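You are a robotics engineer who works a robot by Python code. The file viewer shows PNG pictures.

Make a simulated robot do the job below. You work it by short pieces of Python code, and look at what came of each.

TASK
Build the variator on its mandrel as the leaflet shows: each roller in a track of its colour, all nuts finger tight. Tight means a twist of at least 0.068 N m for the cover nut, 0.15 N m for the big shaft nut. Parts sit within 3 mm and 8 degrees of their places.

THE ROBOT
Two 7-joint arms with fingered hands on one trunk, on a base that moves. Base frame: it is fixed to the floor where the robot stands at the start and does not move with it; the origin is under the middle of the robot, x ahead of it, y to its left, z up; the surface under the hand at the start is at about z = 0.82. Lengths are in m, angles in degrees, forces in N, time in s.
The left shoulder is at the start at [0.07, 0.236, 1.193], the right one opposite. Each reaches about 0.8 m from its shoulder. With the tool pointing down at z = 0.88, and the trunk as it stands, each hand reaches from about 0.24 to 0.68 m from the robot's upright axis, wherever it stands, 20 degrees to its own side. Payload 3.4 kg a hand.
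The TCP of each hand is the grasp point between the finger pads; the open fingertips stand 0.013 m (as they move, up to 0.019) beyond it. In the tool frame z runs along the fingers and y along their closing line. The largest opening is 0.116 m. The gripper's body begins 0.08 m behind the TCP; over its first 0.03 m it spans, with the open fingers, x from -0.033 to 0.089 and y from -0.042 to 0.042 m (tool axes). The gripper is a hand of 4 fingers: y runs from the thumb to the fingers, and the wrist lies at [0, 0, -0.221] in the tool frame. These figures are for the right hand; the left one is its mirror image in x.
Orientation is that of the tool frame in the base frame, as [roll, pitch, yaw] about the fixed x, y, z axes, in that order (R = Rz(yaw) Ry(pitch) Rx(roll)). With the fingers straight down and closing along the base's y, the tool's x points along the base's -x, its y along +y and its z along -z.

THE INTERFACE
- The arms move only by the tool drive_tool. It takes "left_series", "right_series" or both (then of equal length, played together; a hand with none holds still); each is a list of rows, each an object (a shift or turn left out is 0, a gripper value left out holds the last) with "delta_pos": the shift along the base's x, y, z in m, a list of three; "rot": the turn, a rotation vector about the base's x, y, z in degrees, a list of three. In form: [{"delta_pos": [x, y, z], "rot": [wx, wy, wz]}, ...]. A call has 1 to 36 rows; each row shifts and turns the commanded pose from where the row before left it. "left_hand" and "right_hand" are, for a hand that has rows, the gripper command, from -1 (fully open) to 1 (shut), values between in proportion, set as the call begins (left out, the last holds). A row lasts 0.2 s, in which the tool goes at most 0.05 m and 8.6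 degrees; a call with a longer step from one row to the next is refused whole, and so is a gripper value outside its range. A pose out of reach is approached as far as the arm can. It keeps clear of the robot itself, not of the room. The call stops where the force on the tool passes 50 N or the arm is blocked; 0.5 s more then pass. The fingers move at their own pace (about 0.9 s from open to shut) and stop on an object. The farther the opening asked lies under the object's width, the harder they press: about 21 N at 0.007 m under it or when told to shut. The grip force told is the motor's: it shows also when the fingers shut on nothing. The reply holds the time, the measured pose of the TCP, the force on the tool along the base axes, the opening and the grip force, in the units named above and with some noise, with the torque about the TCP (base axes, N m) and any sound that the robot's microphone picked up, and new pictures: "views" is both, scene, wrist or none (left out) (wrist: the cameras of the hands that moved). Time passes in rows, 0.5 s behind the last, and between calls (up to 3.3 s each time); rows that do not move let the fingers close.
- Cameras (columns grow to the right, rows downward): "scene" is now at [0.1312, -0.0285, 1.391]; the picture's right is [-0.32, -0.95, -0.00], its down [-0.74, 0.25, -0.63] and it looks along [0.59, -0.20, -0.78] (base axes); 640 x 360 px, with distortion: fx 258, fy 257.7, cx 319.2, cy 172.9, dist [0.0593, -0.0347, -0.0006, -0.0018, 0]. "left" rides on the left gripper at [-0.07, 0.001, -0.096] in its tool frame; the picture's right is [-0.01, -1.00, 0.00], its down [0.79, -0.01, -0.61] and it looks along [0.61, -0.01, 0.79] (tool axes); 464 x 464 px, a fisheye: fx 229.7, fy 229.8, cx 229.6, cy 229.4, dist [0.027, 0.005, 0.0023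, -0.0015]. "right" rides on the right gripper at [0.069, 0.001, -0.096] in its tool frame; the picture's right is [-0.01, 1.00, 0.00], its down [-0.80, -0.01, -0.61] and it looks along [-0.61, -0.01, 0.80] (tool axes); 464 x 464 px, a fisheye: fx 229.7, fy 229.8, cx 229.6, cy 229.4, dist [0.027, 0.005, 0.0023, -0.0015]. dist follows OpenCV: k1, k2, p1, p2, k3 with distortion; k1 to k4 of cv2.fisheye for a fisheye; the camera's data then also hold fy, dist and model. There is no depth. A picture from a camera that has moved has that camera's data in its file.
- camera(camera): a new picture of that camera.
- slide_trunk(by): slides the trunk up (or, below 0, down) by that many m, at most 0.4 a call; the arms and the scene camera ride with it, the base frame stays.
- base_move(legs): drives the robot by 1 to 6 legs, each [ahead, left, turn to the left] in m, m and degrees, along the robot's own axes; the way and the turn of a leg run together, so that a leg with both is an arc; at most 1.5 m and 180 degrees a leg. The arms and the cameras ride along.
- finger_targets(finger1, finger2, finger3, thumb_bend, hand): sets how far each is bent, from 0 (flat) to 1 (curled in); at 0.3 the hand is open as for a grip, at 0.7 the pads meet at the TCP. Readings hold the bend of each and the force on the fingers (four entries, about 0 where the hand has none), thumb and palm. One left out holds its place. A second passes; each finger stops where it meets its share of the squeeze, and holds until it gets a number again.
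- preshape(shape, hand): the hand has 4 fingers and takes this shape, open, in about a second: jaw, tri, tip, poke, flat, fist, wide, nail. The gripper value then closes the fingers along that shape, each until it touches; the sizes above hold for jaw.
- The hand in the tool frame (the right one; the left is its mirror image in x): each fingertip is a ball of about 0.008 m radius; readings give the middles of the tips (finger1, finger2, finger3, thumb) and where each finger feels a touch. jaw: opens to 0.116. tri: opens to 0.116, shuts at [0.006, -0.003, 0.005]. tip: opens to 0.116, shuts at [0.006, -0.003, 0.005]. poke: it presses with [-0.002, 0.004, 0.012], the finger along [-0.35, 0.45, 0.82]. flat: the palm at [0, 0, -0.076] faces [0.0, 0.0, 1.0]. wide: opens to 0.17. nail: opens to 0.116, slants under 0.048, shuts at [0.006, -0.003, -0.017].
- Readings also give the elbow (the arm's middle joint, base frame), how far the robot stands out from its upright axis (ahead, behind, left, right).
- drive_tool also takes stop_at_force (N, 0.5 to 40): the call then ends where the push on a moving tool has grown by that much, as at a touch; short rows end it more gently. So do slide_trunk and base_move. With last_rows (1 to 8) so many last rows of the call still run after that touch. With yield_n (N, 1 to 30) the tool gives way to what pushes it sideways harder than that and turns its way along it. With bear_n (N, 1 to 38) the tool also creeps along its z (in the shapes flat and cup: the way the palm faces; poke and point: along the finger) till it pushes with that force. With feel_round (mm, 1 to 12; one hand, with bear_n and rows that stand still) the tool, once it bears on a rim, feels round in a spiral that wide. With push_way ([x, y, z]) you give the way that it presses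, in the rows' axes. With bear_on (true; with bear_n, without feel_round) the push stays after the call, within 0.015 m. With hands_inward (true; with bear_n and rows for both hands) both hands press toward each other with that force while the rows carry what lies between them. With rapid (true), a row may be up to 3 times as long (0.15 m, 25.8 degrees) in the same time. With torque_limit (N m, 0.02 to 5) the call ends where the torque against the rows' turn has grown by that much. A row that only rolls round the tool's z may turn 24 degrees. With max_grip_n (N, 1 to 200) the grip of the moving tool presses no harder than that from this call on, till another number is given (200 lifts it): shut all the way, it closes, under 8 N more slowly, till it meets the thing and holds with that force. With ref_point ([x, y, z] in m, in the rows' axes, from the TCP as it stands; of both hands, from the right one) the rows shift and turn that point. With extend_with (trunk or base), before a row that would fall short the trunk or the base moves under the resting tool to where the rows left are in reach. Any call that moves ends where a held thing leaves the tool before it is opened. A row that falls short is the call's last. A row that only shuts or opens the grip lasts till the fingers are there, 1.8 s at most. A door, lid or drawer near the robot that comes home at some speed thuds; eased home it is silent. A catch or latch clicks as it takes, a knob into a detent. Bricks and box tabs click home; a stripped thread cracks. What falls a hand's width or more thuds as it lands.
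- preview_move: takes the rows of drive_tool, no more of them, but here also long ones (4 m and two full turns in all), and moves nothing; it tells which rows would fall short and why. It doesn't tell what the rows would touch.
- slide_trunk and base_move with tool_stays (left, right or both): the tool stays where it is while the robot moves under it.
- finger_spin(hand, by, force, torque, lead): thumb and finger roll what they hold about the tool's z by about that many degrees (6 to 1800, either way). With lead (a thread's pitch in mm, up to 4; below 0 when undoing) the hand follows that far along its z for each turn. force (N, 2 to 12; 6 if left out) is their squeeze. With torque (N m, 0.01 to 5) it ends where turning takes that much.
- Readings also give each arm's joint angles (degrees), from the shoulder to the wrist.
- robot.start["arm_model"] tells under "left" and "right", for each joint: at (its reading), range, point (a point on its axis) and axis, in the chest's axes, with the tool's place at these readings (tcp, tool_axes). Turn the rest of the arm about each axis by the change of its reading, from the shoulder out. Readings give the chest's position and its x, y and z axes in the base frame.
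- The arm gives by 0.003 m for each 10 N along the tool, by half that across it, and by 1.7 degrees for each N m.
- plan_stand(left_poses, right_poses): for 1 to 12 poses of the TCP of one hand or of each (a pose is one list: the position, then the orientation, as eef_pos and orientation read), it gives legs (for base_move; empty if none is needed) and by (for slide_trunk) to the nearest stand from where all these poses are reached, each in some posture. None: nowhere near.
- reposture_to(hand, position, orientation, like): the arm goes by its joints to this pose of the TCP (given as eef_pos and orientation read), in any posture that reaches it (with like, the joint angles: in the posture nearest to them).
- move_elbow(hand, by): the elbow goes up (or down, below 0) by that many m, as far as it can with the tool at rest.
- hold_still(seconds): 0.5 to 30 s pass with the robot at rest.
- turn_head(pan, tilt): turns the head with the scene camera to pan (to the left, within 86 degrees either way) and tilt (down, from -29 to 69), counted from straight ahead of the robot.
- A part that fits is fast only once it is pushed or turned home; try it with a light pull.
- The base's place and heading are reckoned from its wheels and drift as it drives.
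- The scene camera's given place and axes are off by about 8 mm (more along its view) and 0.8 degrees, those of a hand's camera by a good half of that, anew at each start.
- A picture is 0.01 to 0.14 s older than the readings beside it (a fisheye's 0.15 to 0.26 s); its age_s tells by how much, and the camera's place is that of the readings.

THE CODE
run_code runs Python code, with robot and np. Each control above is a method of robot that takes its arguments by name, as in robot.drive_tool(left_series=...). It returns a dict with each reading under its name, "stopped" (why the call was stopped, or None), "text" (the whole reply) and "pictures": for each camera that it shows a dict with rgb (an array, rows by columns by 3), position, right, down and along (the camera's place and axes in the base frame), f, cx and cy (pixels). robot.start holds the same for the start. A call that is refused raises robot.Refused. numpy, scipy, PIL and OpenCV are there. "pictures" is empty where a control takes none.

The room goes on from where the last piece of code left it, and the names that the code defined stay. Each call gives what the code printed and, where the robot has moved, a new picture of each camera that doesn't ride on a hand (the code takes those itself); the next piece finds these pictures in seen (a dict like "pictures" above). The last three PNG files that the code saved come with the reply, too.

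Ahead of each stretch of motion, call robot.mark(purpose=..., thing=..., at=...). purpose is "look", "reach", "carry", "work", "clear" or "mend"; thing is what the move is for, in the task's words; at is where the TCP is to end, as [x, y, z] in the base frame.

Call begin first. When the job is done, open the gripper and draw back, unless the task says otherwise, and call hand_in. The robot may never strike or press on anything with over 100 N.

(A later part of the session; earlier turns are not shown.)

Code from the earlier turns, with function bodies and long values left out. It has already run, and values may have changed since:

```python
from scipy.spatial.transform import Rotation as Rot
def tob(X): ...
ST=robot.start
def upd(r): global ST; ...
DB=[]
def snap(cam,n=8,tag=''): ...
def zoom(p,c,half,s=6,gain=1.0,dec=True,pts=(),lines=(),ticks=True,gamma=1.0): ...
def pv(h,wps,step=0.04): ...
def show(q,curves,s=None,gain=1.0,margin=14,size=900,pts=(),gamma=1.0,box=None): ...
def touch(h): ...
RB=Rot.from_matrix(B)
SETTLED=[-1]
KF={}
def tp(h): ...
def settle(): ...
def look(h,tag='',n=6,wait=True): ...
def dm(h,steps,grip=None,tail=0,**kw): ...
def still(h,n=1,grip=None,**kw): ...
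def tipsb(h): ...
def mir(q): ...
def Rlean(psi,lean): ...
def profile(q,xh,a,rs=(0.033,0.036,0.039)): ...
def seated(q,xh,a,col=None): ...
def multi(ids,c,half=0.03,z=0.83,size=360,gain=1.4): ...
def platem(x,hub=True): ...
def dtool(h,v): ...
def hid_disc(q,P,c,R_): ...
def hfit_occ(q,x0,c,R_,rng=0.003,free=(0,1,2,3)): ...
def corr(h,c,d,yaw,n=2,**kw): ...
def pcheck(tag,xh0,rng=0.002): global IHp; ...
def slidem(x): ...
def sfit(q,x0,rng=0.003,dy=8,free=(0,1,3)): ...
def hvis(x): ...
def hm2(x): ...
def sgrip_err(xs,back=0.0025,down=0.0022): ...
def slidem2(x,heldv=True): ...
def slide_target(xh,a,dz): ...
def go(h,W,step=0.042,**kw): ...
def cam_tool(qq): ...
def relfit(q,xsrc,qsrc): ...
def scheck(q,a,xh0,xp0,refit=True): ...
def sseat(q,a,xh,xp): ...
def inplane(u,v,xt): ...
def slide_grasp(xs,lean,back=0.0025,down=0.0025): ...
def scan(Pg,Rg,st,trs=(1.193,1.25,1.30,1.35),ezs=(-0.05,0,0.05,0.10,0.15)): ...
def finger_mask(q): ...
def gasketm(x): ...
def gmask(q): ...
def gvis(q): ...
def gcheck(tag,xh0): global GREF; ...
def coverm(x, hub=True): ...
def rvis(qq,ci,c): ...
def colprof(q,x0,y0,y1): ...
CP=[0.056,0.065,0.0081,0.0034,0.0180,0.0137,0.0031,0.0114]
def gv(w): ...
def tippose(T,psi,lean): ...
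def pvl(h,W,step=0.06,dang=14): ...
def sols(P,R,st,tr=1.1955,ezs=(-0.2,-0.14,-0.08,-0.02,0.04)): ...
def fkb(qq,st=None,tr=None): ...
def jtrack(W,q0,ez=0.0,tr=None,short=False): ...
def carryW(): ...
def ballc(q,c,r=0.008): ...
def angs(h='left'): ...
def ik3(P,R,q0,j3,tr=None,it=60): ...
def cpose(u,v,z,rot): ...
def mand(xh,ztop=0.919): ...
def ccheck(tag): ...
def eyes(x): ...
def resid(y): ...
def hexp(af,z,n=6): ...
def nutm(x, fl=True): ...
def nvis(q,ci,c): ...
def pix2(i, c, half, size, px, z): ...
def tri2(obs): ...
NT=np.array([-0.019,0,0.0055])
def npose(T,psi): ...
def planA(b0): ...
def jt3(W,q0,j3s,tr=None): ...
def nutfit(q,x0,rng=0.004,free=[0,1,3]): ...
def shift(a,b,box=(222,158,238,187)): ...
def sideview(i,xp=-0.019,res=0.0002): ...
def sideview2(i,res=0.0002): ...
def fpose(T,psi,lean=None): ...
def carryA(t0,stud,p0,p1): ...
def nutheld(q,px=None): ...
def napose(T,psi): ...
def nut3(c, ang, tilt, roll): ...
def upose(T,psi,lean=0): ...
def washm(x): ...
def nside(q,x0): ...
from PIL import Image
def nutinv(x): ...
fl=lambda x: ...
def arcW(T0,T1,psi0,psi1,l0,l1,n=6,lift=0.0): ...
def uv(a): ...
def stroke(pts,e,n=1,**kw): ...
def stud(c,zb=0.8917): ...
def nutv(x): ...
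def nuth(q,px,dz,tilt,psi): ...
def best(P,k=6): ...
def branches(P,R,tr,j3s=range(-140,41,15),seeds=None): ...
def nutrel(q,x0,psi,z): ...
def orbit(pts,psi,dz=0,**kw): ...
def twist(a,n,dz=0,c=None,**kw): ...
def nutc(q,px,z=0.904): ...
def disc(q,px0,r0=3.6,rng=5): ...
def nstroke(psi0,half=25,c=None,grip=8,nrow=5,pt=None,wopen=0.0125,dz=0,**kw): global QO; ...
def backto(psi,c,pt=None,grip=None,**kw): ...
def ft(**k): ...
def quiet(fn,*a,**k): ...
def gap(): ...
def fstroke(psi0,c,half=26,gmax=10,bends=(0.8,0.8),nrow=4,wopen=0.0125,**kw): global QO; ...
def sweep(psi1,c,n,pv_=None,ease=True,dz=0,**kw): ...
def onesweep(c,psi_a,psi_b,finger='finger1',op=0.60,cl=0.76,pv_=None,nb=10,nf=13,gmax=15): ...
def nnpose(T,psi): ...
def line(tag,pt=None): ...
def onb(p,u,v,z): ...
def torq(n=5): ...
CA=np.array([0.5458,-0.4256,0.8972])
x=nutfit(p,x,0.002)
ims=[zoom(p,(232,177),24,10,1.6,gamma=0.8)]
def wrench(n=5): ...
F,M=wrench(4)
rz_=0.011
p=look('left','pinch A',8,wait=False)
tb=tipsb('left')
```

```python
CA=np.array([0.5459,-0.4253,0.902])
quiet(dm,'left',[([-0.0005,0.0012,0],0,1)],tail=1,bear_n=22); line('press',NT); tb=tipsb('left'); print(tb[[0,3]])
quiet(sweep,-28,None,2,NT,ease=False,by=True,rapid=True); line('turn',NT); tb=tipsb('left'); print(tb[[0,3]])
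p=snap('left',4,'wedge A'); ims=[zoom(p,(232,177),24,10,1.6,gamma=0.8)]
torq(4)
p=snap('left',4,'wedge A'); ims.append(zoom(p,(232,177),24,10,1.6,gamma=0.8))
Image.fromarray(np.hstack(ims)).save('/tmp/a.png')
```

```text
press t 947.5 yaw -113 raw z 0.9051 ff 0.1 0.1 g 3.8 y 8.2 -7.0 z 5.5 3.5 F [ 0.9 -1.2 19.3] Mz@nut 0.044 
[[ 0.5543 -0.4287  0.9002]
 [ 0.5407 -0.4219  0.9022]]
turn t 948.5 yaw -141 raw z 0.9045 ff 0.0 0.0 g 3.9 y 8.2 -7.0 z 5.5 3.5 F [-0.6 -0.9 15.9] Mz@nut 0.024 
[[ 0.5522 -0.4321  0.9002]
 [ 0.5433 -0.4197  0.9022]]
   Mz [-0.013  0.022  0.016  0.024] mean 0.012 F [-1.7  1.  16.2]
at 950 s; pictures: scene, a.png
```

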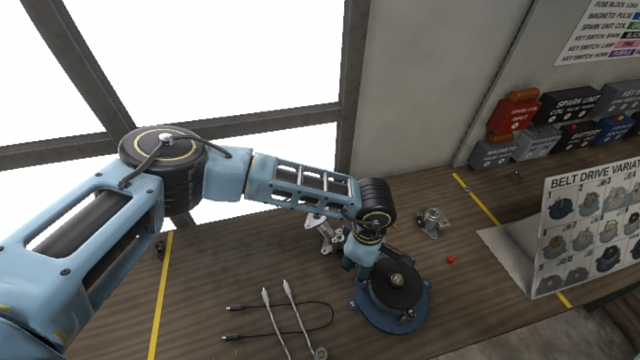

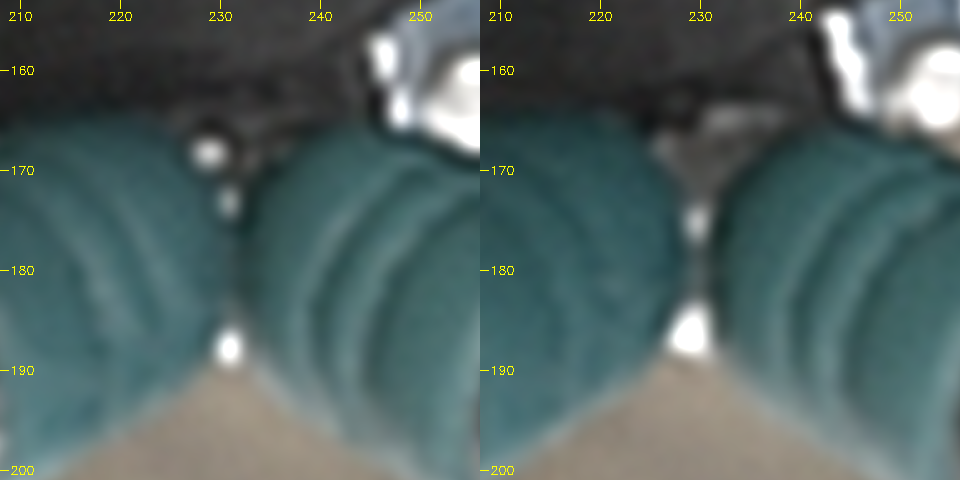

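```python
quiet(dm,'left',[([0,0,0.006],0,2)],gv(0.014),tail=2,max_grip_n=200); line('open',NT); SETTLED[0]=ST['t']; KF.clear()
p=look('left','A open',6,wait=False); tb=tipsb('left'); print(tb[[0,3]],(tb[0]+tb[3])/2)
x=nutfit(p,np.r_[0.5462,-0.4254,0.8985,-45,0,0],0.003)
Image.fromarray(show(p,nutm(x,False),gain=1.3,margin=30,pts=[tb[0],tb[3]])).save('/tmp/a.png')
```

```text
open t 951.5 yaw -141 raw z 0.9033 ff 0.0 0.1 g 0.1 y 15.0 -15.0 z 4.8 4.0 F [0.2 0.5 0.6] Mz@nut 0.005 
[[ 0.5555 -0.4361  0.8995]
 [ 0.537  -0.4125  0.9004]] [ 0.5463 -0.4243  0.8999]
fit [0.5455, -0.4228, 0.8985, -28.4139, 0.0, 0.0] n 53 med px 0.35 sd [0.15, 0.18, 4.09]
at 952 s; pictures: scene, a.png
```

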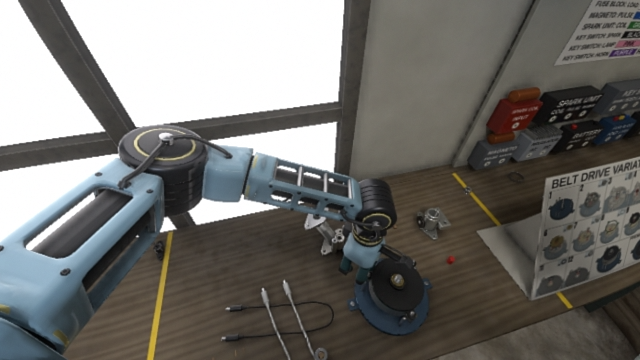

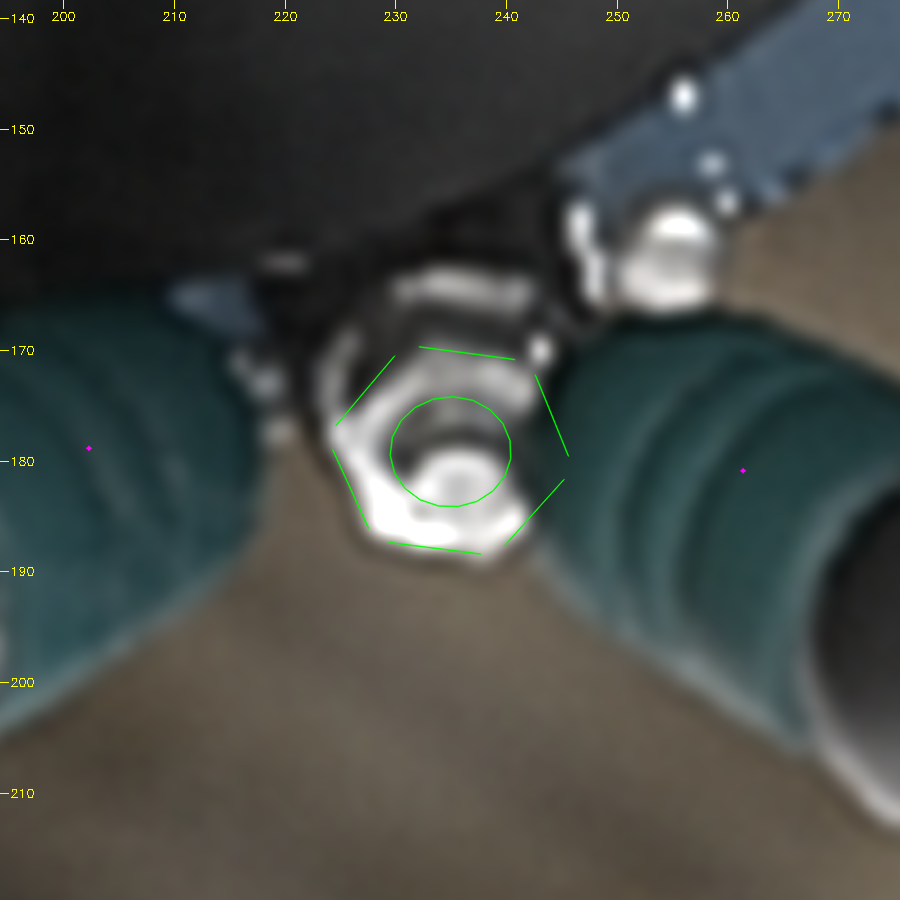

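```python
CA=np.array([0.5458,-0.4254,0.8980])
settle(); quiet(backto,-117,CA,NT); line('at',NT)
p=look('left','A open',6); x=nutfit(p,np.r_[CA[:2],0.8985,-30,0,0],0.003); tb=tipsb('left'); print(tb[[0,3]],(tb[0]+tb[3])/2)
Image.fromarray(show(p,nutm(x,False),gain=1.3,margin=30,pts=[tb[0],tb[3]])).save('/tmp/a.png')
```

```text
at t 952.6 yaw -117 raw z 0.9022 ff 0.1 0.1 g 0.1 y 15.0 -15.0 z 4.8 4.0 F [0.4 0.5 0.8] Mz@nut 0.008 
fit [0.5457, -0.4255, 0.8985, -40.9782, 0.0, 0.0] n 54 med px 0.50 sd [0.17, 0.13, 4.03]
[[ 0.5589 -0.4316  0.8982]
 [ 0.5324 -0.4176  0.8992]] [ 0.5456 -0.4246  0.8987]
at 953 s; pictures: scene, a.png
```

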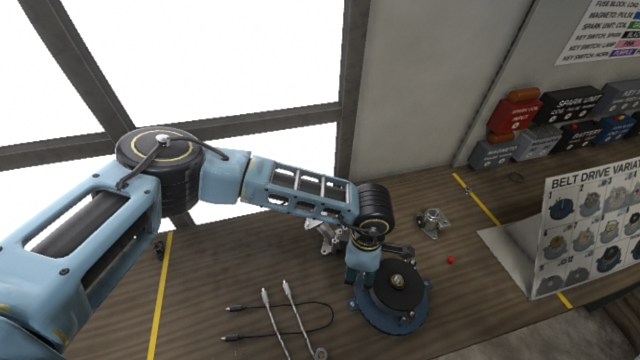

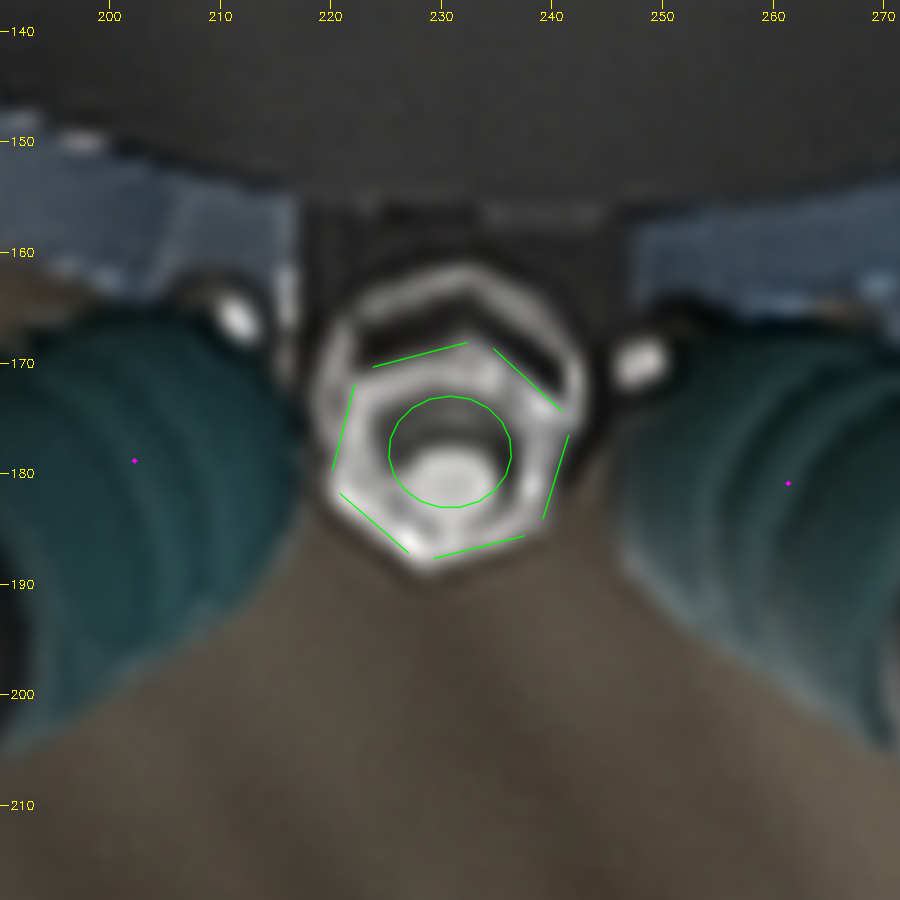

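```python
quiet(dm,'left',[([0.0001,-0.0004,-0.0003],0,1)],1.0,tail=2,max_grip_n=3); line('shut',NT); touch('left'); tb=tipsb('left'); print(tb[[0,3]])
p=snap('left',4,'pinch A'); ims=[zoom(p,(232,177),24,10,1.6,gamma=0.8)]
Image.fromarray(np.hstack(ims)).save('/tmp/a.png')
```

```text
shut t 954.3 yaw -117 raw z 0.9056 ff 0.2 0.4 g 3.9 y 9.9 -7.3 z 6.1 5.3 F [1.3 3.7 8.8] Mz@nut 0.001 
touch [None, None, None, [-0.0168, -0.0021, 0.0083]] meanF [0.94 2.74 8.33]
[[ 0.5542 -0.4302  0.8966]
 [ 0.5397 -0.4207  0.8975]]
at 954 s; pictures: scene, a.png
```

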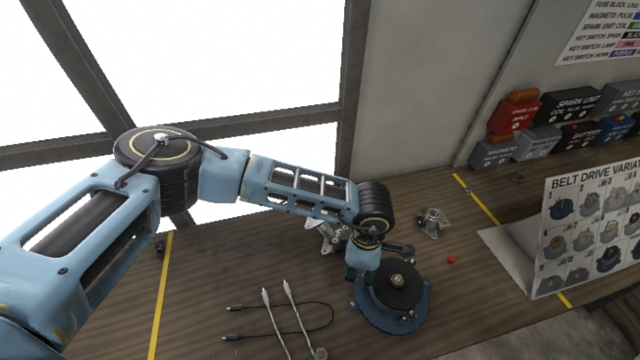

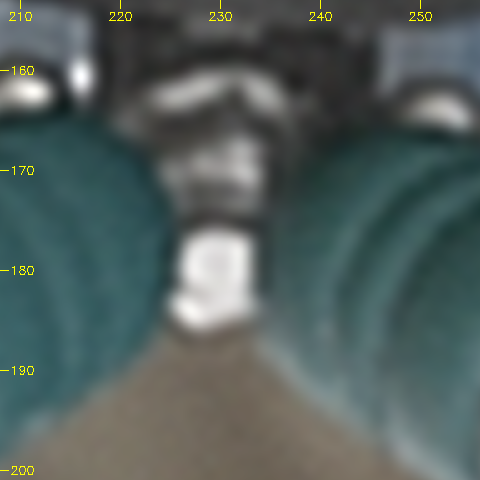

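```python
for d in DB[319:]:
    s=d['st']
    if d['cam']!='left' or 'left_fingertips' not in s: continue
    R=Rot.from_euler('xyz',s['left_orientation'],degrees=True); F=R.inv().apply(s.get('left_mean force',s['left_contact_force']) or s['left_contact_force']); M=R.inv().apply(s['left_moment'])
    if np.linalg.norm(F)<1.3 and max(s['left_finger forces'])<1: continue
    T=np.array(s['left_fingertips'])*1e3; tc=s.get('left_touch') or [None]*4
    f=lambda k:'-' if tc[k] is None else np.round(np.array(tc[k])*1e3-T[k],1).tolist()
    print(d['id'],s['left_shape'][:4],'z %.4f'%s['left_eef_pos'][2],'F',np.round(F,1),'M',np.round(M,2),'ff',s['left_finger forces'][0],s['left_finger forces'][4],'g',s['left_gripper_force'],'T',T[0,1:],T[3,1:],'bend',s['left_bend'][0],s['left_bend'][3],f(0),f(3))
print(CP)
```

```text
319 tip z 0.9067 F [ 0.2 -1.1 -0.7] M [-0.02  0.    0.01] ff 7.0 8.1 g 7.8 T [10.   5.7] [-10.8   4. ] bend 0.69 0.67 [0.9, -5.3, 0.5] [0.6, 4.7, 1.9]
321 tip z 0.9032 F [-0.1  0.2 -1.1] M [ 0.   -0.03  0.01] ff 5.2 5.0 g 3.5 T [10.9  5. ] [-11.7   4.7] bend 0.68 0.68 [0.0, -5.9, 0.5] [0.0, 6.2, 0.3]
323 tip z 0.9046 F [ 0.1 -1.8 -0.8] M [0.02 0.02 0.04] ff 5.7 6.5 g 8.8 T [10.3  3.8] [-12.1   3.6] bend 0.69 0.67 [1.2, -6.1, 0.2] [0.6, 5.9, 0.7]
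325 tip z 0.9031 F [ 1.6 -0.5  0.2] M [0.01 0.04 0.02] ff 8.2 8.3 g 7.3 T [9.7 4.2] [-10.6   5.3] bend 0.69 0.68 [-0.1, -6.2, 0.9] [0.8, 4.4, -0.1]
326 tip z 0.9046 F [-0.4 -1.7  0.7] M [0.   0.   0.02] ff 0.0 0.4 g 0.0 T [14.   4.7] [-14.2   4.8] bend 0.65 0.66 - [2.3, 7.2, 0.8]
327 tip z 0.9097 F [ 0.7  1.4 -4.1] M [ 0.08 -0.07  0.02] ff 0.0 0.1 g 8.4 T [2.8 1.8] [-9.  3.] bend 0.73 0.68 - -
328 tip z 0.9094 F [ 0.1 -0.1 -1.7] M [-0.    0.01 -0.  ] ff 0.0 0.1 g 0.1 T [14.6  4.6] [-16.2   4.5] bend 0.65 0.65 - -
329 tip z 0.9049 F [ 1.1 -0.2  1. ] M [ 0.01  0.01 -0.  ] ff 0.1 0.0 g 0.0 T [14.6  4.6] [-15.1   5. ] bend 0.65 0.65 - -
330 fing z 0.9035 F [-0.2 -3.2 -0.1] M [0.01 0.03 0.1 ] ff 9.9 15.8 g 12.7 T [14.2  4.8] [-6.6  1.7] bend 0.66 0.69 [1.2, -4.6, -0.5] [0.6, 5.1, 0.6]
331 fing z 0.9035 F [ 2.1 -5.9 -0.8] M [-0.07 -0.03  0.11] ff 10.3 16.8 g 13.3 T [14.2  4.8] [-6.6  1.7] bend 0.66 0.69 [-0.3, -4.9, 0.1] [0.8, 5.9, -0.9]
333 fing z 0.9060 F [ 3.4 -2.7 -6.4] M [ 0.01 -0.11  0.02] ff 3.8 7.8 g 5.7 T [6.9 2.8] [-3.7  2. ] bend 0.71 0.77 [0.4, -0.8, 4.5] [2.7, 0.1, 7.6]
336 fing z 0.9040 F [-0.3 -0.4  1.5] M [-0.01 -0.02  0.01] ff 0.1 0.0 g 0.0 T [21.7  4.8] [-91.8 -11.7] bend 0.6 0.0 - -
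337 fing z 0.9035 F [-0.1  0.4 -0.1] M [-0.02  0.02 -0.04] ff 1.5 0.1 g 0.4 T [16.1  6.2] [-91.8 -11.7] bend 0.64 0.0 [0.6, -6.0, 0.1] -
338 fing z 0.9042 F [ 2.   2.5 -0.1] M [-0.    0.   -0.07] ff 2.8 0.0 g 1.0 T [16.1  6.2] [-91.8 -11.7] bend 0.64 0.0 [-0.9, -5.7, -0.5] -
339 fing z 0.9045 F [ 1.6  3.  -0.1] M [-0.04 -0.01 -0.07] ff 3.3 0.0 g 1.8 T [16.1  6.2] [-91.8 -11.7] bend 0.64 0.0 [-0.6, -5.9, -0.1] -
340 fing z 0.9043 F [ 2.8  2.8 -0.1] M [-0.    0.01 -0.07] ff 2.9 0.0 g 1.4 T [15.5  5.6] [-91.8 -11.7] bend 0.65 0.0 [-1.8, -6.6, 0.6] -
341 fing z 0.9033 F [1.2 2.8 0.5] M [ 0.    0.04 -0.04] ff 2.5 0.0 g 1.2 T [14.7  4.5] [-91.8 -11.7] bend 0.66 0.0 [-1.7, -5.9, 0.2] -
342 fing z 0.9016 F [0.1 3.8 0.3] M [-0.03 -0.02 -0.09] ff 3.3 0.0 g 1.6 T [14.1  3.3] [-91.8 -11.7] bend 0.66 0.0 [-1.2, -6.5, 0.1] -
343 fing z 0.9026 F [2.3 5.3 1. ] M [ 0.01  0.01 -0.13] ff 4.4 0.1 g 2.3 T [15.1  3. ] [-91.8 -11.7] bend 0.66 0.0 [-2.1, -5.9, 0.9] -
344 fing z 0.9043 F [ 1.3  2.5 -3.7] M [-0.09 -0.08 -0.09] ff 5.8 0.0 g 2.6 T [9. 0.] [-91.8 -11.7] bend 0.71 0.0 [-0.1, -0.3, 7.3] -
345 fing z 0.9024 F [ 0.9  2.2 -1.8] M [-0.05 -0.05 -0.04] ff 4.4 0.0 g 2.1 T [ 8.5 -0.4] [-91.8 -11.7] bend 0.71 0.0 [0.7, -0.1, 6.4] -
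346 fing z 0.9020 F [ 1.5  3.  -4.6] M [-0.05 -0.09 -0.04] ff 6.8 0.1 g 3.8 T [ 9.  -0.6] [-91.8 -11.7] bend 0.71 0.0 [0.9, -1.7, 7.6] -
347 fing z 0.8997 F [ 0.6  0.8 -1.5] M [ 0.   -0.02 -0.03] ff 0.0 0.0 g 0.0 T [26.2  1.6] [-91.8 -11.7] bend 0.58 0.0 - -
350 tip z 0.9046 F [  1.8  -0.7 -10.6] M [-0.05 -0.86  0.01] ff 0.0 0.1 g 8.7 T [3.6 2. ] [-5.1  4.6] bend 0.73 0.72 - -
351 tip z 0.9058 F [ -0.2  -1.3 -11. ] M [-0.16 -0.07  0.03] ff 1.6 0.2 g 9.2 T [4.5 2.8] [-6.   4.3] bend 0.72 0.72 [3.1, -0.6, 8.1] -
352 tip z 0.9074 F [-1.5  0.6 -4.8] M [ 0.06  0.08 -0.01] ff 0.0 0.0 g 6.8 T [2.6 2.8] [-6.   4.3] bend 0.73 0.72 - -
355 nail z 0.8829 F [ 0.5 -1.  -3.5] M [-0.   -0.04 -0.01] ff 0.1 1.2 g 0.0 T [ 15.2 -18.6] [-15.6 -18. ] bend 0.7 0.48 - [0.2, 2.9, 8.8]
356 nail z 0.8866 F [-0.  -0.  -1.1] M [ 0.   -0.01 -0.02] ff 4.9 4.8 g 5.3 T [  8.1 -16.9] [ -8.8 -18.3] bend 0.75 0.51 [-1.9, -2.8, 6.1] [-0.2, 2.1, 9.6]
357 nail z 0.8858 F [-0.9 -1.8 -0.7] M [ 0.03 -0.02 -0.  ] ff 6.3 7.5 g 8.4 T [  8.1 -16.9] [ -8.4 -18.4] bend 0.75 0.53 [-2.6, -2.9, 7.4] [1.3, 2.6, 9.3]
358 nail z 0.8856 F [ 1.5 -2.4 -1.9] M [-0.05 -0.03  0.04] ff 6.0 8.7 g 7.4 T [  8.1 -16.9] [ -8.4 -18.4] bend 0.75 0.53 [-1.5, -3.0, 6.6] [0.0, 3.2, 9.2]
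359 nail z 0.8857 F [-1.2 -4.4 -4.5] M [-0.06 -0.09  0.07] ff 4.8 12.3 g 8.1 T [  6.3 -20.4] [ -7.7 -18.9] bend 0.77 0.53 [0.0, -3.8, 8.7] [-1.3, 5.3, 7.4]
361 nail z 0.8844 F [ 0.9 -0.6 -2.8] M [ 0.   -0.09  0.02] ff 6.1 6.3 g 4.8 T [  7.2 -16.5] [ -7.9 -16.4] bend 0.75 0.54 [-1.0, -0.9, 7.8] [-1.5, 4.3, 6.4]
362 nail z 0.8864 F [ 0.7 -0.2 -3.4] M [-0.03 -0.09  0.01] ff 0.5 0.1 g 4.6 T [  9.1 -17.3] [ -7.9 -16.4] bend 0.75 0.53 [0.7, -5.8, 4.2] -
363 nail z 0.8867 F [ 1.4 -3.3 -5.8] M [-0.03 -0.14  0.04] ff 0.1 0.1 g 5.1 T [  7.  -17.4] [ -7.9 -16.5] bend 0.76 0.53 - -
366 tip z 0.9045 F [ 1.8 -0.9 -6.7] M [-0.01 -0.03  0.02] ff 0.0 0.2 g 5.3 T [5.7 1.8] [-7.6  3. ] bend 0.71 0.69 - -
367 tip z 0.9035 F [  3.4  -3.2 -14.6] M [ 0.09 -0.41 -0.03] ff 0.1 0.2 g 4.9 T [5.8 3.1] [-7.6  2.8] bend 0.71 0.69 - [1.1, 2.7, 3.6]
368 tip z 0.9047 F [ 1.2 -1.3 -2. ] M [-0.12  0.07  0.  ] ff 0.1 0.2 g 0.1 T [11.   5.4] [-12.6   4.4] bend 0.68 0.68 - -
369 tip z 0.9058 F [  2.6   0.7 -15.4] M [ 0.13 -0.27 -0.01] ff 0.1 0.0 g 5.2 T [6.  3.7] [-8.3  5.7] bend 0.71 0.7 - -
370 tip z 0.9060 F [ -3.5  -2.  -15.7] M [ 0.11 -0.33 -0.01] ff 0.0 0.0 g 4.8 T [8.4 4.7] [-7.3  4.9] bend 0.7 0.7 - -
371 tip z 0.9041 F [-0.7 -0.1 -2. ] M [-0.02  0.03 -0.04] ff 0.1 0.0 g 0.1 T [15.   4.9] [-15.7   5.4] bend 0.65 0.65 - -
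373 tip z 0.9055 F [  2.8  -0.2 -10.8] M [ 0.07 -0.25 -0.02] ff 0.4 0.0 g 3.5 T [8.2 5.5] [-8.1  3.1] bend 0.7 0.7 [1.3, -6.3, 4.2] -
374 tip z 0.9060 F [ -0.    0.3 -13.7] M [ 0.04 -0.24 -0.02] ff 0.0 0.2 g 3.9 T [8.2 5.5] [-7.   3.5] bend 0.7 0.71 - -
375 tip z 0.9045 F [ -1.5   0.2 -15.9] M [ 0.1  -0.33 -0.03] ff 0.0 0.0 g 3.9 T [8.2 5.5] [-7.   3.5] bend 0.7 0.71 - -
376 tip z 0.9043 F [ -1.1  -1.9 -16.2] M [ 0.08 -0.33  0.01] ff 0.0 0.0 g 4.3 T [8.9 5.1] [-7.   3.5] bend 0.69 0.72 - -
377 tip z 0.9033 F [-0.5  0.8 -2.8] M [ 0.03  0.   -0.  ] ff 0.0 0.1 g 0.1 T [15.   4.8] [-15.   4.] bend 0.65 0.65 - -
379 tip z 0.9056 F [ 2.7 -0.4 -8.4] M [ 0.   -0.12  0.01] ff 0.2 0.4 g 3.9 T [9.9 6.1] [-7.3  5.3] bend 0.68 0.7 - [0.8, 5.2, 3.0]
[0.056, 0.065, 0.0081, 0.0034, 0.018, 0.0137, 0.0031, 0.0114]
at 954 s; pictures: none, as the robot has not moved
```

```python
for psi in (-120,60):
    P,R=fpose(np.r_[CA[:2],0.897],psi,-76); print(psi,P,np.round((RB*R).as_matrix().T,2))
b,R=tp('left'); print(np.round((RB*R).as_matrix().T,2))
```

```text
-120 [ 0.5458 -0.4254  0.9166] [[ 0.12  0.21 -0.97]
 [ 0.87 -0.5   0.  ]
 [-0.49 -0.84 -0.24]]
60 [ 0.5458 -0.4254  0.9166] [[-0.12 -0.21 -0.97]
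 [-0.87  0.5   0.  ]
 [ 0.49  0.84 -0.24]]
[[ 0.46  0.89 -0.02]
 [ 0.89 -0.46 -0.01]
 [-0.01 -0.01 -1.  ]]
at 954 s; pictures: none, as the robot has not moved
```

```python
settle(); b,R=tp('left'); er=uv(60)
W=[(b+[0,0,0.015]+0.002*er,R),(np.r_[CA[:2],0.930]+0.02*er,Rlean(-120,-38)),fpose(np.r_[CA[:2],0.903]+0.014*er,-120,-76)]
pv('left',W); jt3(W,ST['left_joint angles'],[ST['left_joint angles'][2]]*2)
for j3,qq,m,pts in branches(*W[-1],None,j3s=range(-140,-59,20)): print(j3,np.round(qq),round(m),np.round(pts[1],2))
```

```text
preview left : every row is in reach
[85, 12, -107, 92, -96, 71, -100] m 35 e 0.000 tcp [ 0.555 -0.406  0.919] wrist [ 0.558 -0.403  1.14 ] elb [ 0.62 -0.12  1.24]
[79, 35, -107, 103, -80, 37, -129] m 40 e 0.000 tcp [ 0.556 -0.408  0.93 ] wrist [ 0.624 -0.29   1.104] elb [ 0.63 -0.01  1.22]
[63, 38, -107, 85, -1, 39, -217] m -45 e 0.000 tcp [ 0.553 -0.413  0.923] wrist [ 0.66  -0.227  0.976] elb [0.6  0.01 1.15]
-140 [  84.   25. -140.   85.   43.   46.  116.] 7 [ 0.63 -0.05  1.22]
-140 [  84.   25. -140.   85. -137.  -46.  -64.] 7 [ 0.63 -0.05  1.22]
-120 [  71.   34. -120.   85.   16.   40.  132.] 27 [ 0.62 -0.    1.18]
-100 [  58.   38. -100.   85.  -10.   39.  149.] 23 [0.6  0.02 1.14]
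-80 [ 43.  38. -80.  85. -33.  43. 163.] 9 [0.57 0.03 1.1 ]
-80 [ 44.  38. -80.  85. 147. -43. -17.] 17 [0.57 0.03 1.1 ]
-60 [ 30.  34. -60.  85. 127. -50.  -6.] 37 [0.53 0.03 1.07]
at 955 s; pictures: scene
```

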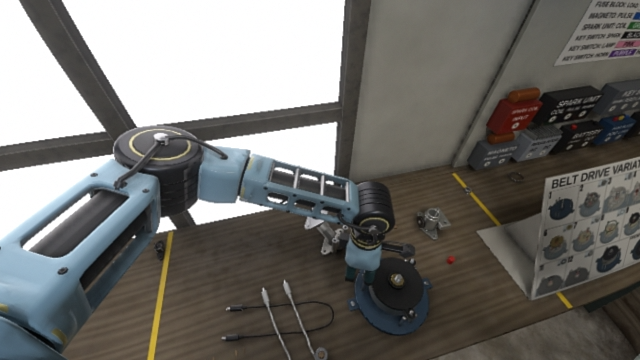

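```python
quiet(dm,'left',[([0,0,-0.001],0,1)],gv(0.011),tail=2,max_grip_n=200); line('open',NT); KF.clear()
p=look('left','A open',6); x=nutfit(p,np.r_[CA[:2],0.8985,-35,0,0],0.003); tb=tipsb('left'); print(tb[[0,3]],(tb[0]+tb[3])/2)
Image.fromarray(show(p,nutm(x,False),gain=1.3,margin=30,pts=[tb[0],tb[3]])).save('/tmp/a.png')
```

```text
open t 956.1 yaw -117 raw z 0.9018 ff 0.0 0.0 g 0.1 y 13.0 -14.6 z 3.9 5.5 F [-0.4  0.3  0.2] Mz@nut -0.021 
fit [0.5457, -0.4255, 0.8985, -21.9078, 0.0, 0.0] n 51 med px 0.50 sd [0.15, 0.15, 4.58]
[[ 0.5579 -0.4308  0.8987]
 [ 0.5335 -0.419   0.8979]] [ 0.5457 -0.4249  0.8983]
at 957 s; pictures: scene, a.png
```

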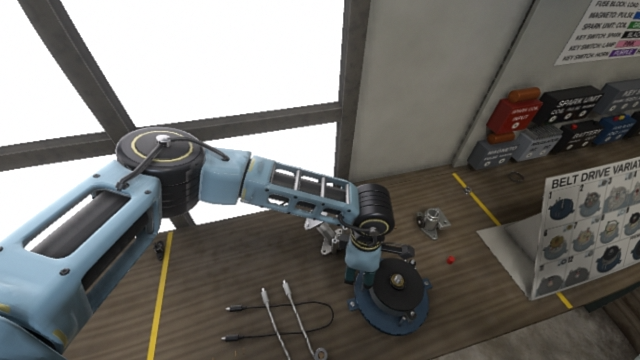

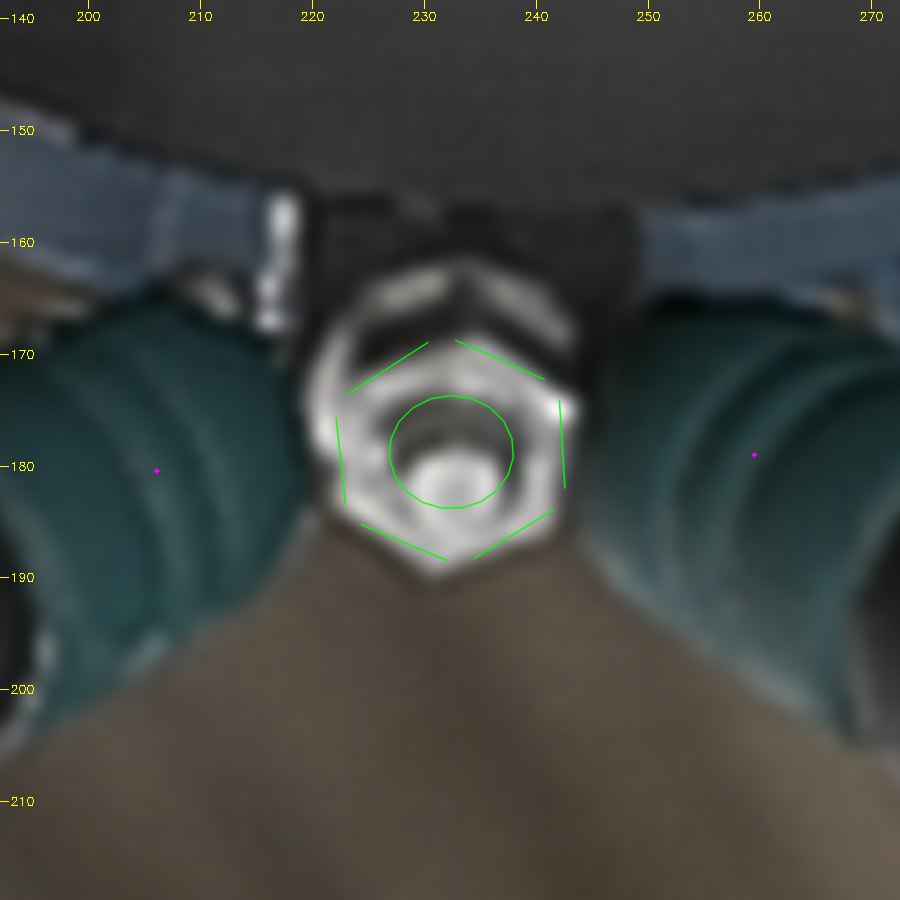

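```python
quiet(dm,'left',[([0,0,0],0,1),([0,-0.0004,-0.007],0,7)],gv(0.008),max_grip_n=4,stop_at_force=2); line('probe',NT); touch('left'); KF.clear()
p=look('left','A probe',6); line('rest',NT); touch('left'); tb=tipsb('left'); print(tb[[0,3]],(tb[0]+tb[3])/2,ST['left_width'])
Image.fromarray(show(p,nutm(x,False),gain=1.3,margin=30,pts=[tb[0],tb[3]])).save('/tmp/a.png')
```

```text
probe t 958.6 yaw -117 raw z 0.8969 ff 0.0 0.0 g 4.2 y 9.8 -11.1 z 2.7 3.0 F [ 1.1  5.  13.5] Mz@nut -0.004 
touch None meanF None
rest t 959.2 yaw -117 raw z 0.8981 ff 0.2 0.1 g 3.4 y 9.8 -11.1 z 2.7 3.0 F [ 2.   3.8 15.7] Mz@nut -0.020 
touch None meanF [1.2  2.79 9.61]
[[ 0.555  -0.43    0.8964]
 [ 0.5369 -0.4196  0.8962]] [ 0.5459 -0.4248  0.8963] 0.0101
at 960 s; pictures: scene, a.png
```

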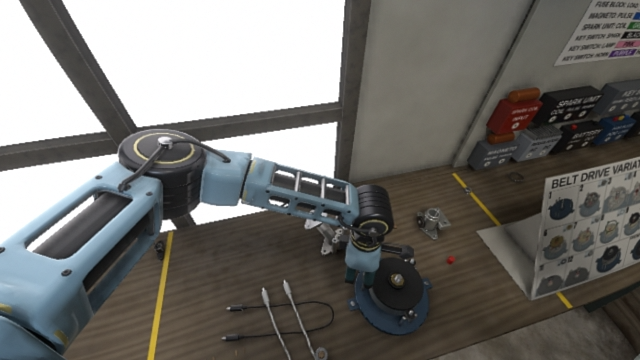

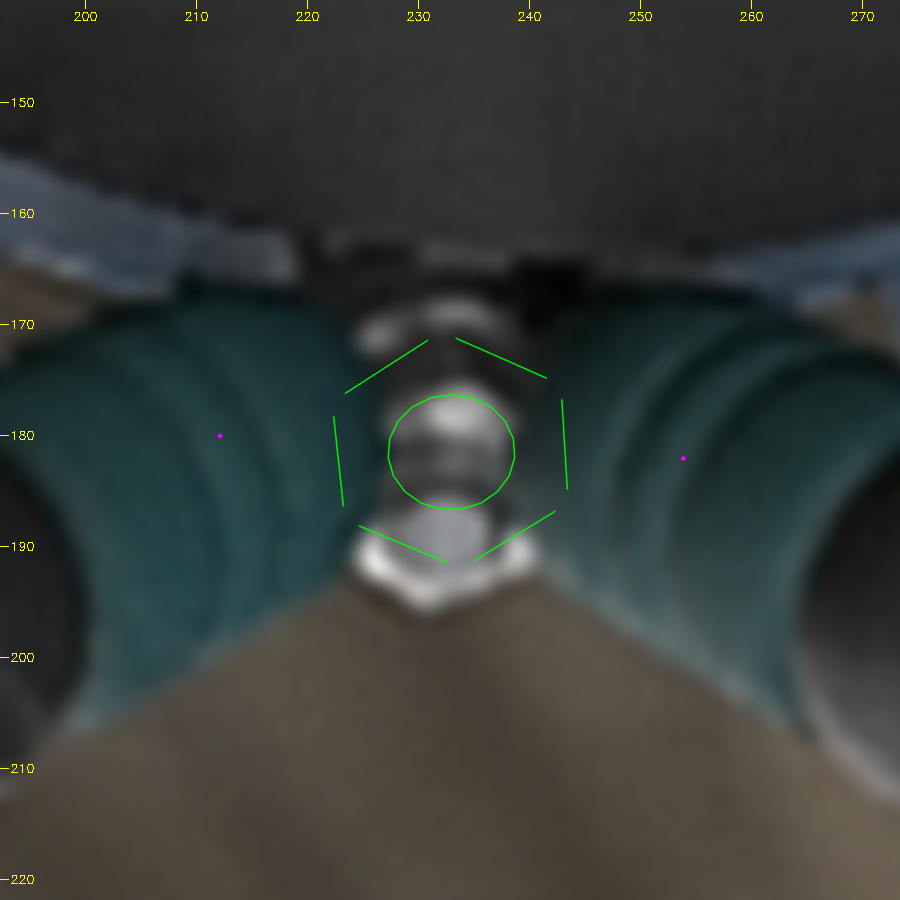

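```python
ims=[zoom(p,(232,182),24,10,1.6,gamma=0.8)]
quiet(sweep,-22,None,3,NT,ease=False,by=True); line('turn',NT); touch('left')
torq(3); p=snap('left',4,'low pinch A'); ims.append(zoom(p,(232,182),24,10,1.6,gamma=0.8)); line('rest',NT); print(ST['left_fingertips'])
Image.fromarray(np.hstack(ims)).save('/tmp/a.png')
```

```text
turn t 964.0 yaw -139 raw z 0.8964 ff 0.0 0.1 g 4.0 y 8.8 -10.7 z 1.5 3.3 F [3.7 4.7 8.9] Mz@nut 0.042 
touch None meanF None
   Mz [0.027 0.096 0.029] mean 0.051 F [ 4.5  5.  10.7]
rest t 965.6 yaw -139 raw z 0.8965 ff 0.0 0.0 g 3.8 y 8.8 -10.7 z 1.5 3.3 F [2.8 4.7 8.6] Mz@nut 0.043 
[[-0.0191, 0.0088, 0.0015], [0.0189, 0.007, 0.0032], [0.0191, -0.0085, 0.0033], [-0.0189, -0.0107, 0.0033]]
at 966 s; pictures: scene, a.png
```

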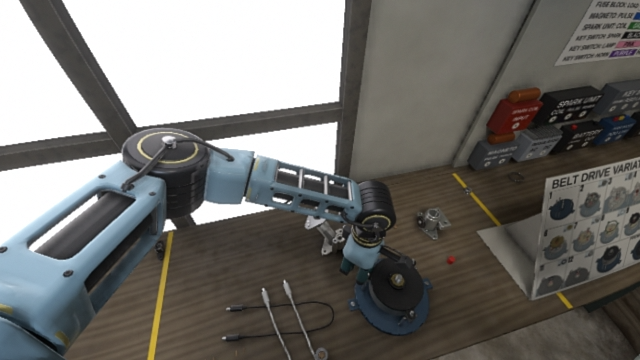

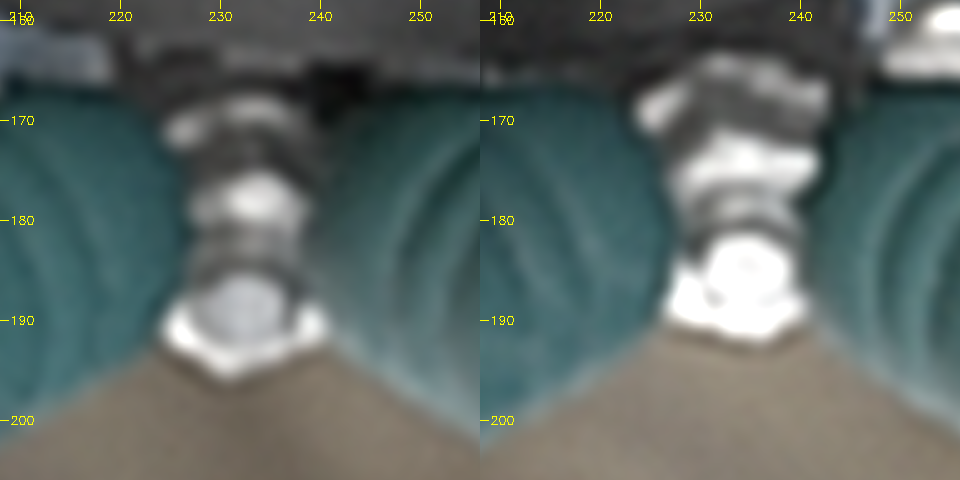

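```python
quiet(dm,'left',[(0.0015*uv(60)+[0,0,0.002],0,2)],tail=2); line('ease',NT); touch('left'); print(ST['left_width'],ST['left_fingertips'])
p=snap('left',4,'low pinch A'); ims.append(zoom(p,(232,182),24,10,1.6,gamma=0.8))
Image.fromarray(np.hstack(ims)).save('/tmp/a.png')
```

```text
ease t 970.4 yaw -139 raw z 0.8976 ff 0.2 0.2 g 3.6 y 8.7 -10.7 z 3.1 3.3 F [1.1 2.  6. ] Mz@nut 0.004 
touch None meanF [1.76 3.09 6.57]
0.0104 [[-0.0187, 0.0087, 0.0031], [0.0191, 0.0063, 0.0035], [0.0191, -0.0085, 0.0033], [-0.0189, -0.0107, 0.0033]]
at 971 s; pictures: scene, a.png
```

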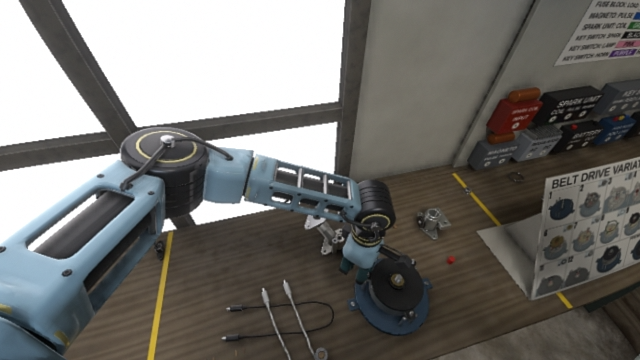

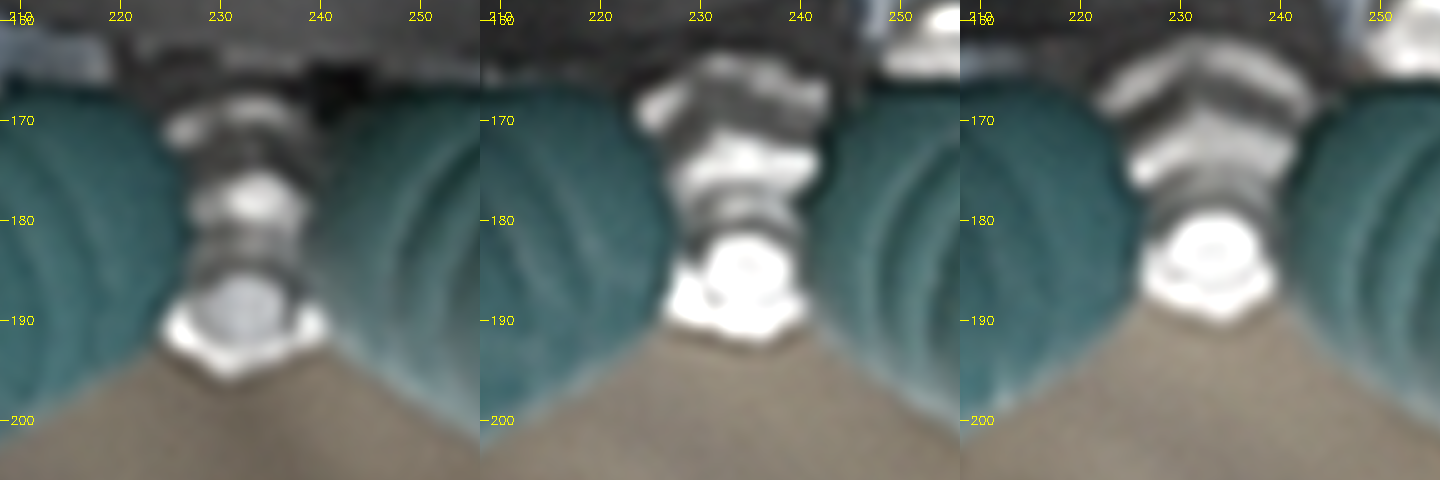

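```python
KF.clear(); CA=np.array([0.5457,-0.4254,0.8950])
quiet(still,'left',2,gv(0.014),max_grip_n=4); KF.clear(); line('open',NT)
quiet(backto,-120,CA,NT); KF.clear()
p=look('left','A open',6); line('at',NT); x=nutfit(p,np.r_[CA[:2],0.8985,-43,0,0],0.003); tb=tipsb('left'); print(tb[[0,3]],(tb[0]+tb[3])/2)
Image.fromarray(show(p,nutm(x,False),gain=1.3,margin=30,pts=[tb[0],tb[3]])).save('/tmp/a.png')
```

```text
open t 972.5 yaw -139 raw z 0.8977 ff 0.0 0.0 g 0.1 y 14.1 -14.9 z 5.6 3.4 F [-0.3  0.1  1.7] Mz@nut 0.016 
at t 974.1 yaw -120 raw z 0.8979 ff 0.0 0.1 g 0.0 y 14.6 -15.3 z 4.9 4.8 F [ 0.   0.7 -0.4] Mz@nut 0.017 
fit [0.5453, -0.4252, 0.8985, -43.9433, 0.0, 0.0] n 56 med px 0.37 sd [0.13, 0.15, 3.4]
[[ 0.5582 -0.4329  0.8935]
 [ 0.5326 -0.4175  0.8938]] [ 0.5454 -0.4252  0.8937]
at 974 s; pictures: scene, a.png
```

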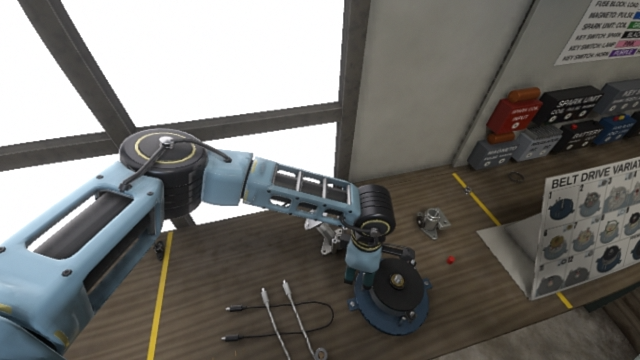

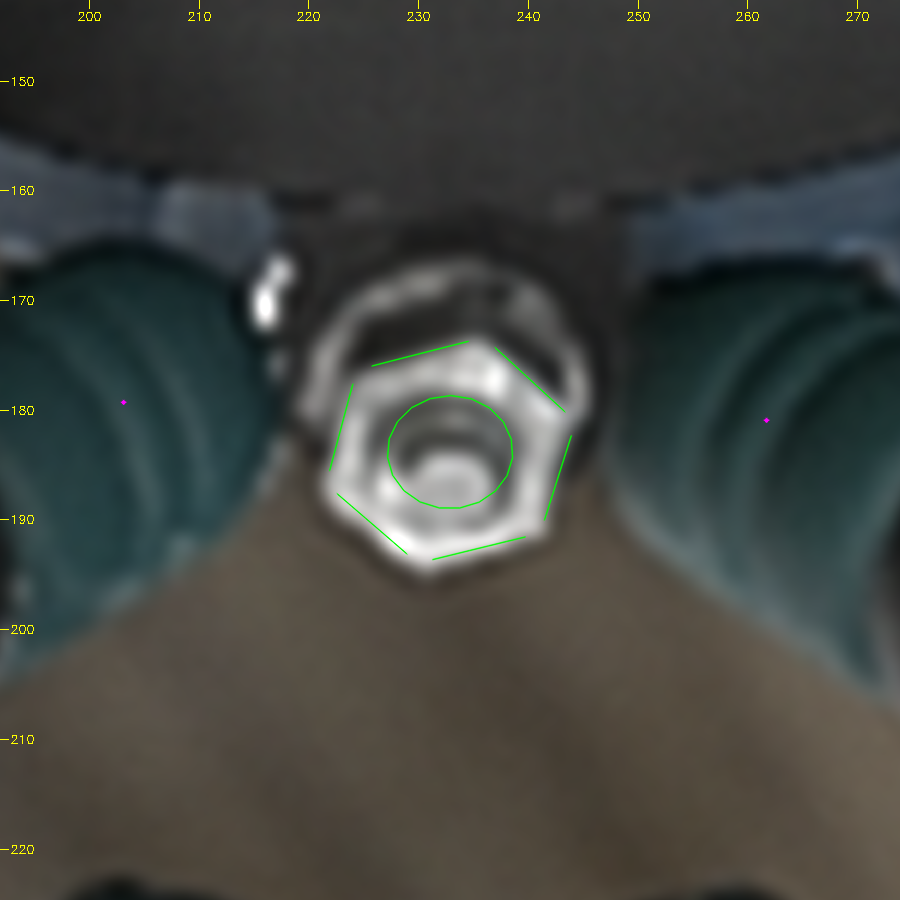

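```python
er=uv(60); et=uv(150)
def rt(tag):
    F=tob(ST['left_mean force'] if 'left_mean force' in ST else ST['left_contact_force']); T=np.array(ST['left_fingertips']); b,R=tp('left'); KF.clear(); tb=tipsb('left')-np.r_[CA[:2],0]
    print(tag,'t %.1f'%ST['t'],'F r %.1f t %.1f z %.1f'%(F@er,F@et,F[2]),'ff',ST['left_finger forces'][0],ST['left_finger forces'][4],'g',ST['left_gripper_force'],'f1 (r %.1f t %.1f z %.4f)'%(tb[0]@er*1e3,tb[0]@et*1e3,tb[0,2]),'th (r %.1f t %.1f z %.4f)'%(tb[3]@er*1e3,tb[3]@et*1e3,tb[3,2]),np.round(T[[0,3]]*1e3,1).tolist(),ST.get('left_touch'),ST['stopped'] or '')
quiet(dm,'left',[(-0.0055*et-0.001*er+[0,0,0.0016],0,2)],tail=2); rt('on')
p=snap('left',4,'thumb on A'); ims=[zoom(p,(232,182),24,10,1.6,gamma=0.8)]
quiet(dm,'left',[(0.004*er,0,1)],tail=2); rt('mid')
p=snap('left',4,'thumb on A'); ims.append(zoom(p,(232,182),24,10,1.6,gamma=0.8))
Image.fromarray(np.hstack(ims)).save('/tmp/a.png')
```

```text
on t 975.0 F r 0.6 t 1.6 z 2.7 ff 0.1 0.0 g 0.1 f1 (r -1.5 t -18.7 z 0.8958) th (r -0.5 t 11.8 z 0.8962) [[-18.6, 14.6, 4.9], [-17.6, -15.9, 4.8]] None 
mid t 976.3 F r 0.9 t 2.3 z 3.6 ff 0.1 0.0 g 0.2 f1 (r 2.3 t -20.6 z 0.8961) th (r 3.4 t 9.9 z 0.8964) [[-18.6, 14.6, 4.9], [-17.6, -15.9, 4.8]] None
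at 977 s; pictures: scene, a.png
```

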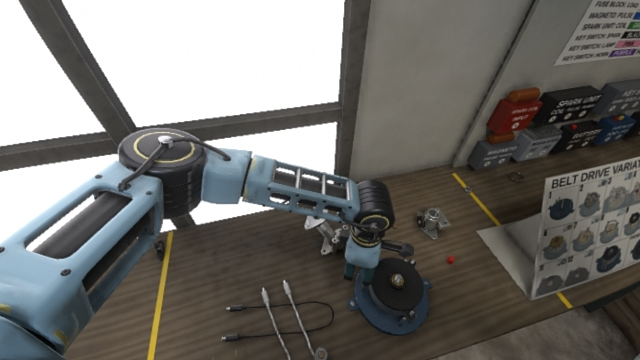

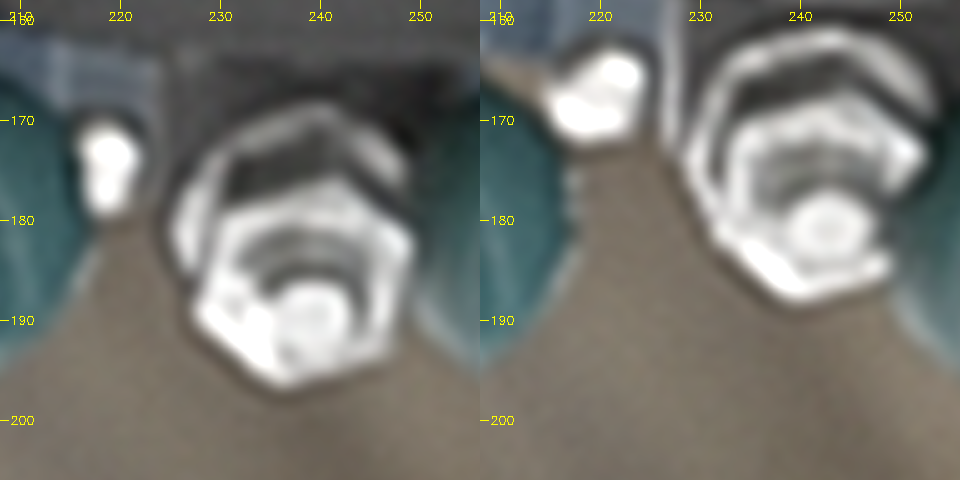

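```python
ids=[319,321,325,331,339,341,342,343]
ims=[zoom(DB[i],(230,178),26,7,1.5,gamma=0.8) for i in ids]
Image.fromarray(np.vstack([np.hstack(ims[:4]),np.hstack(ims[4:])])).save('/tmp/a.png')
```

```text
at 977 s; pictures: a.png
```

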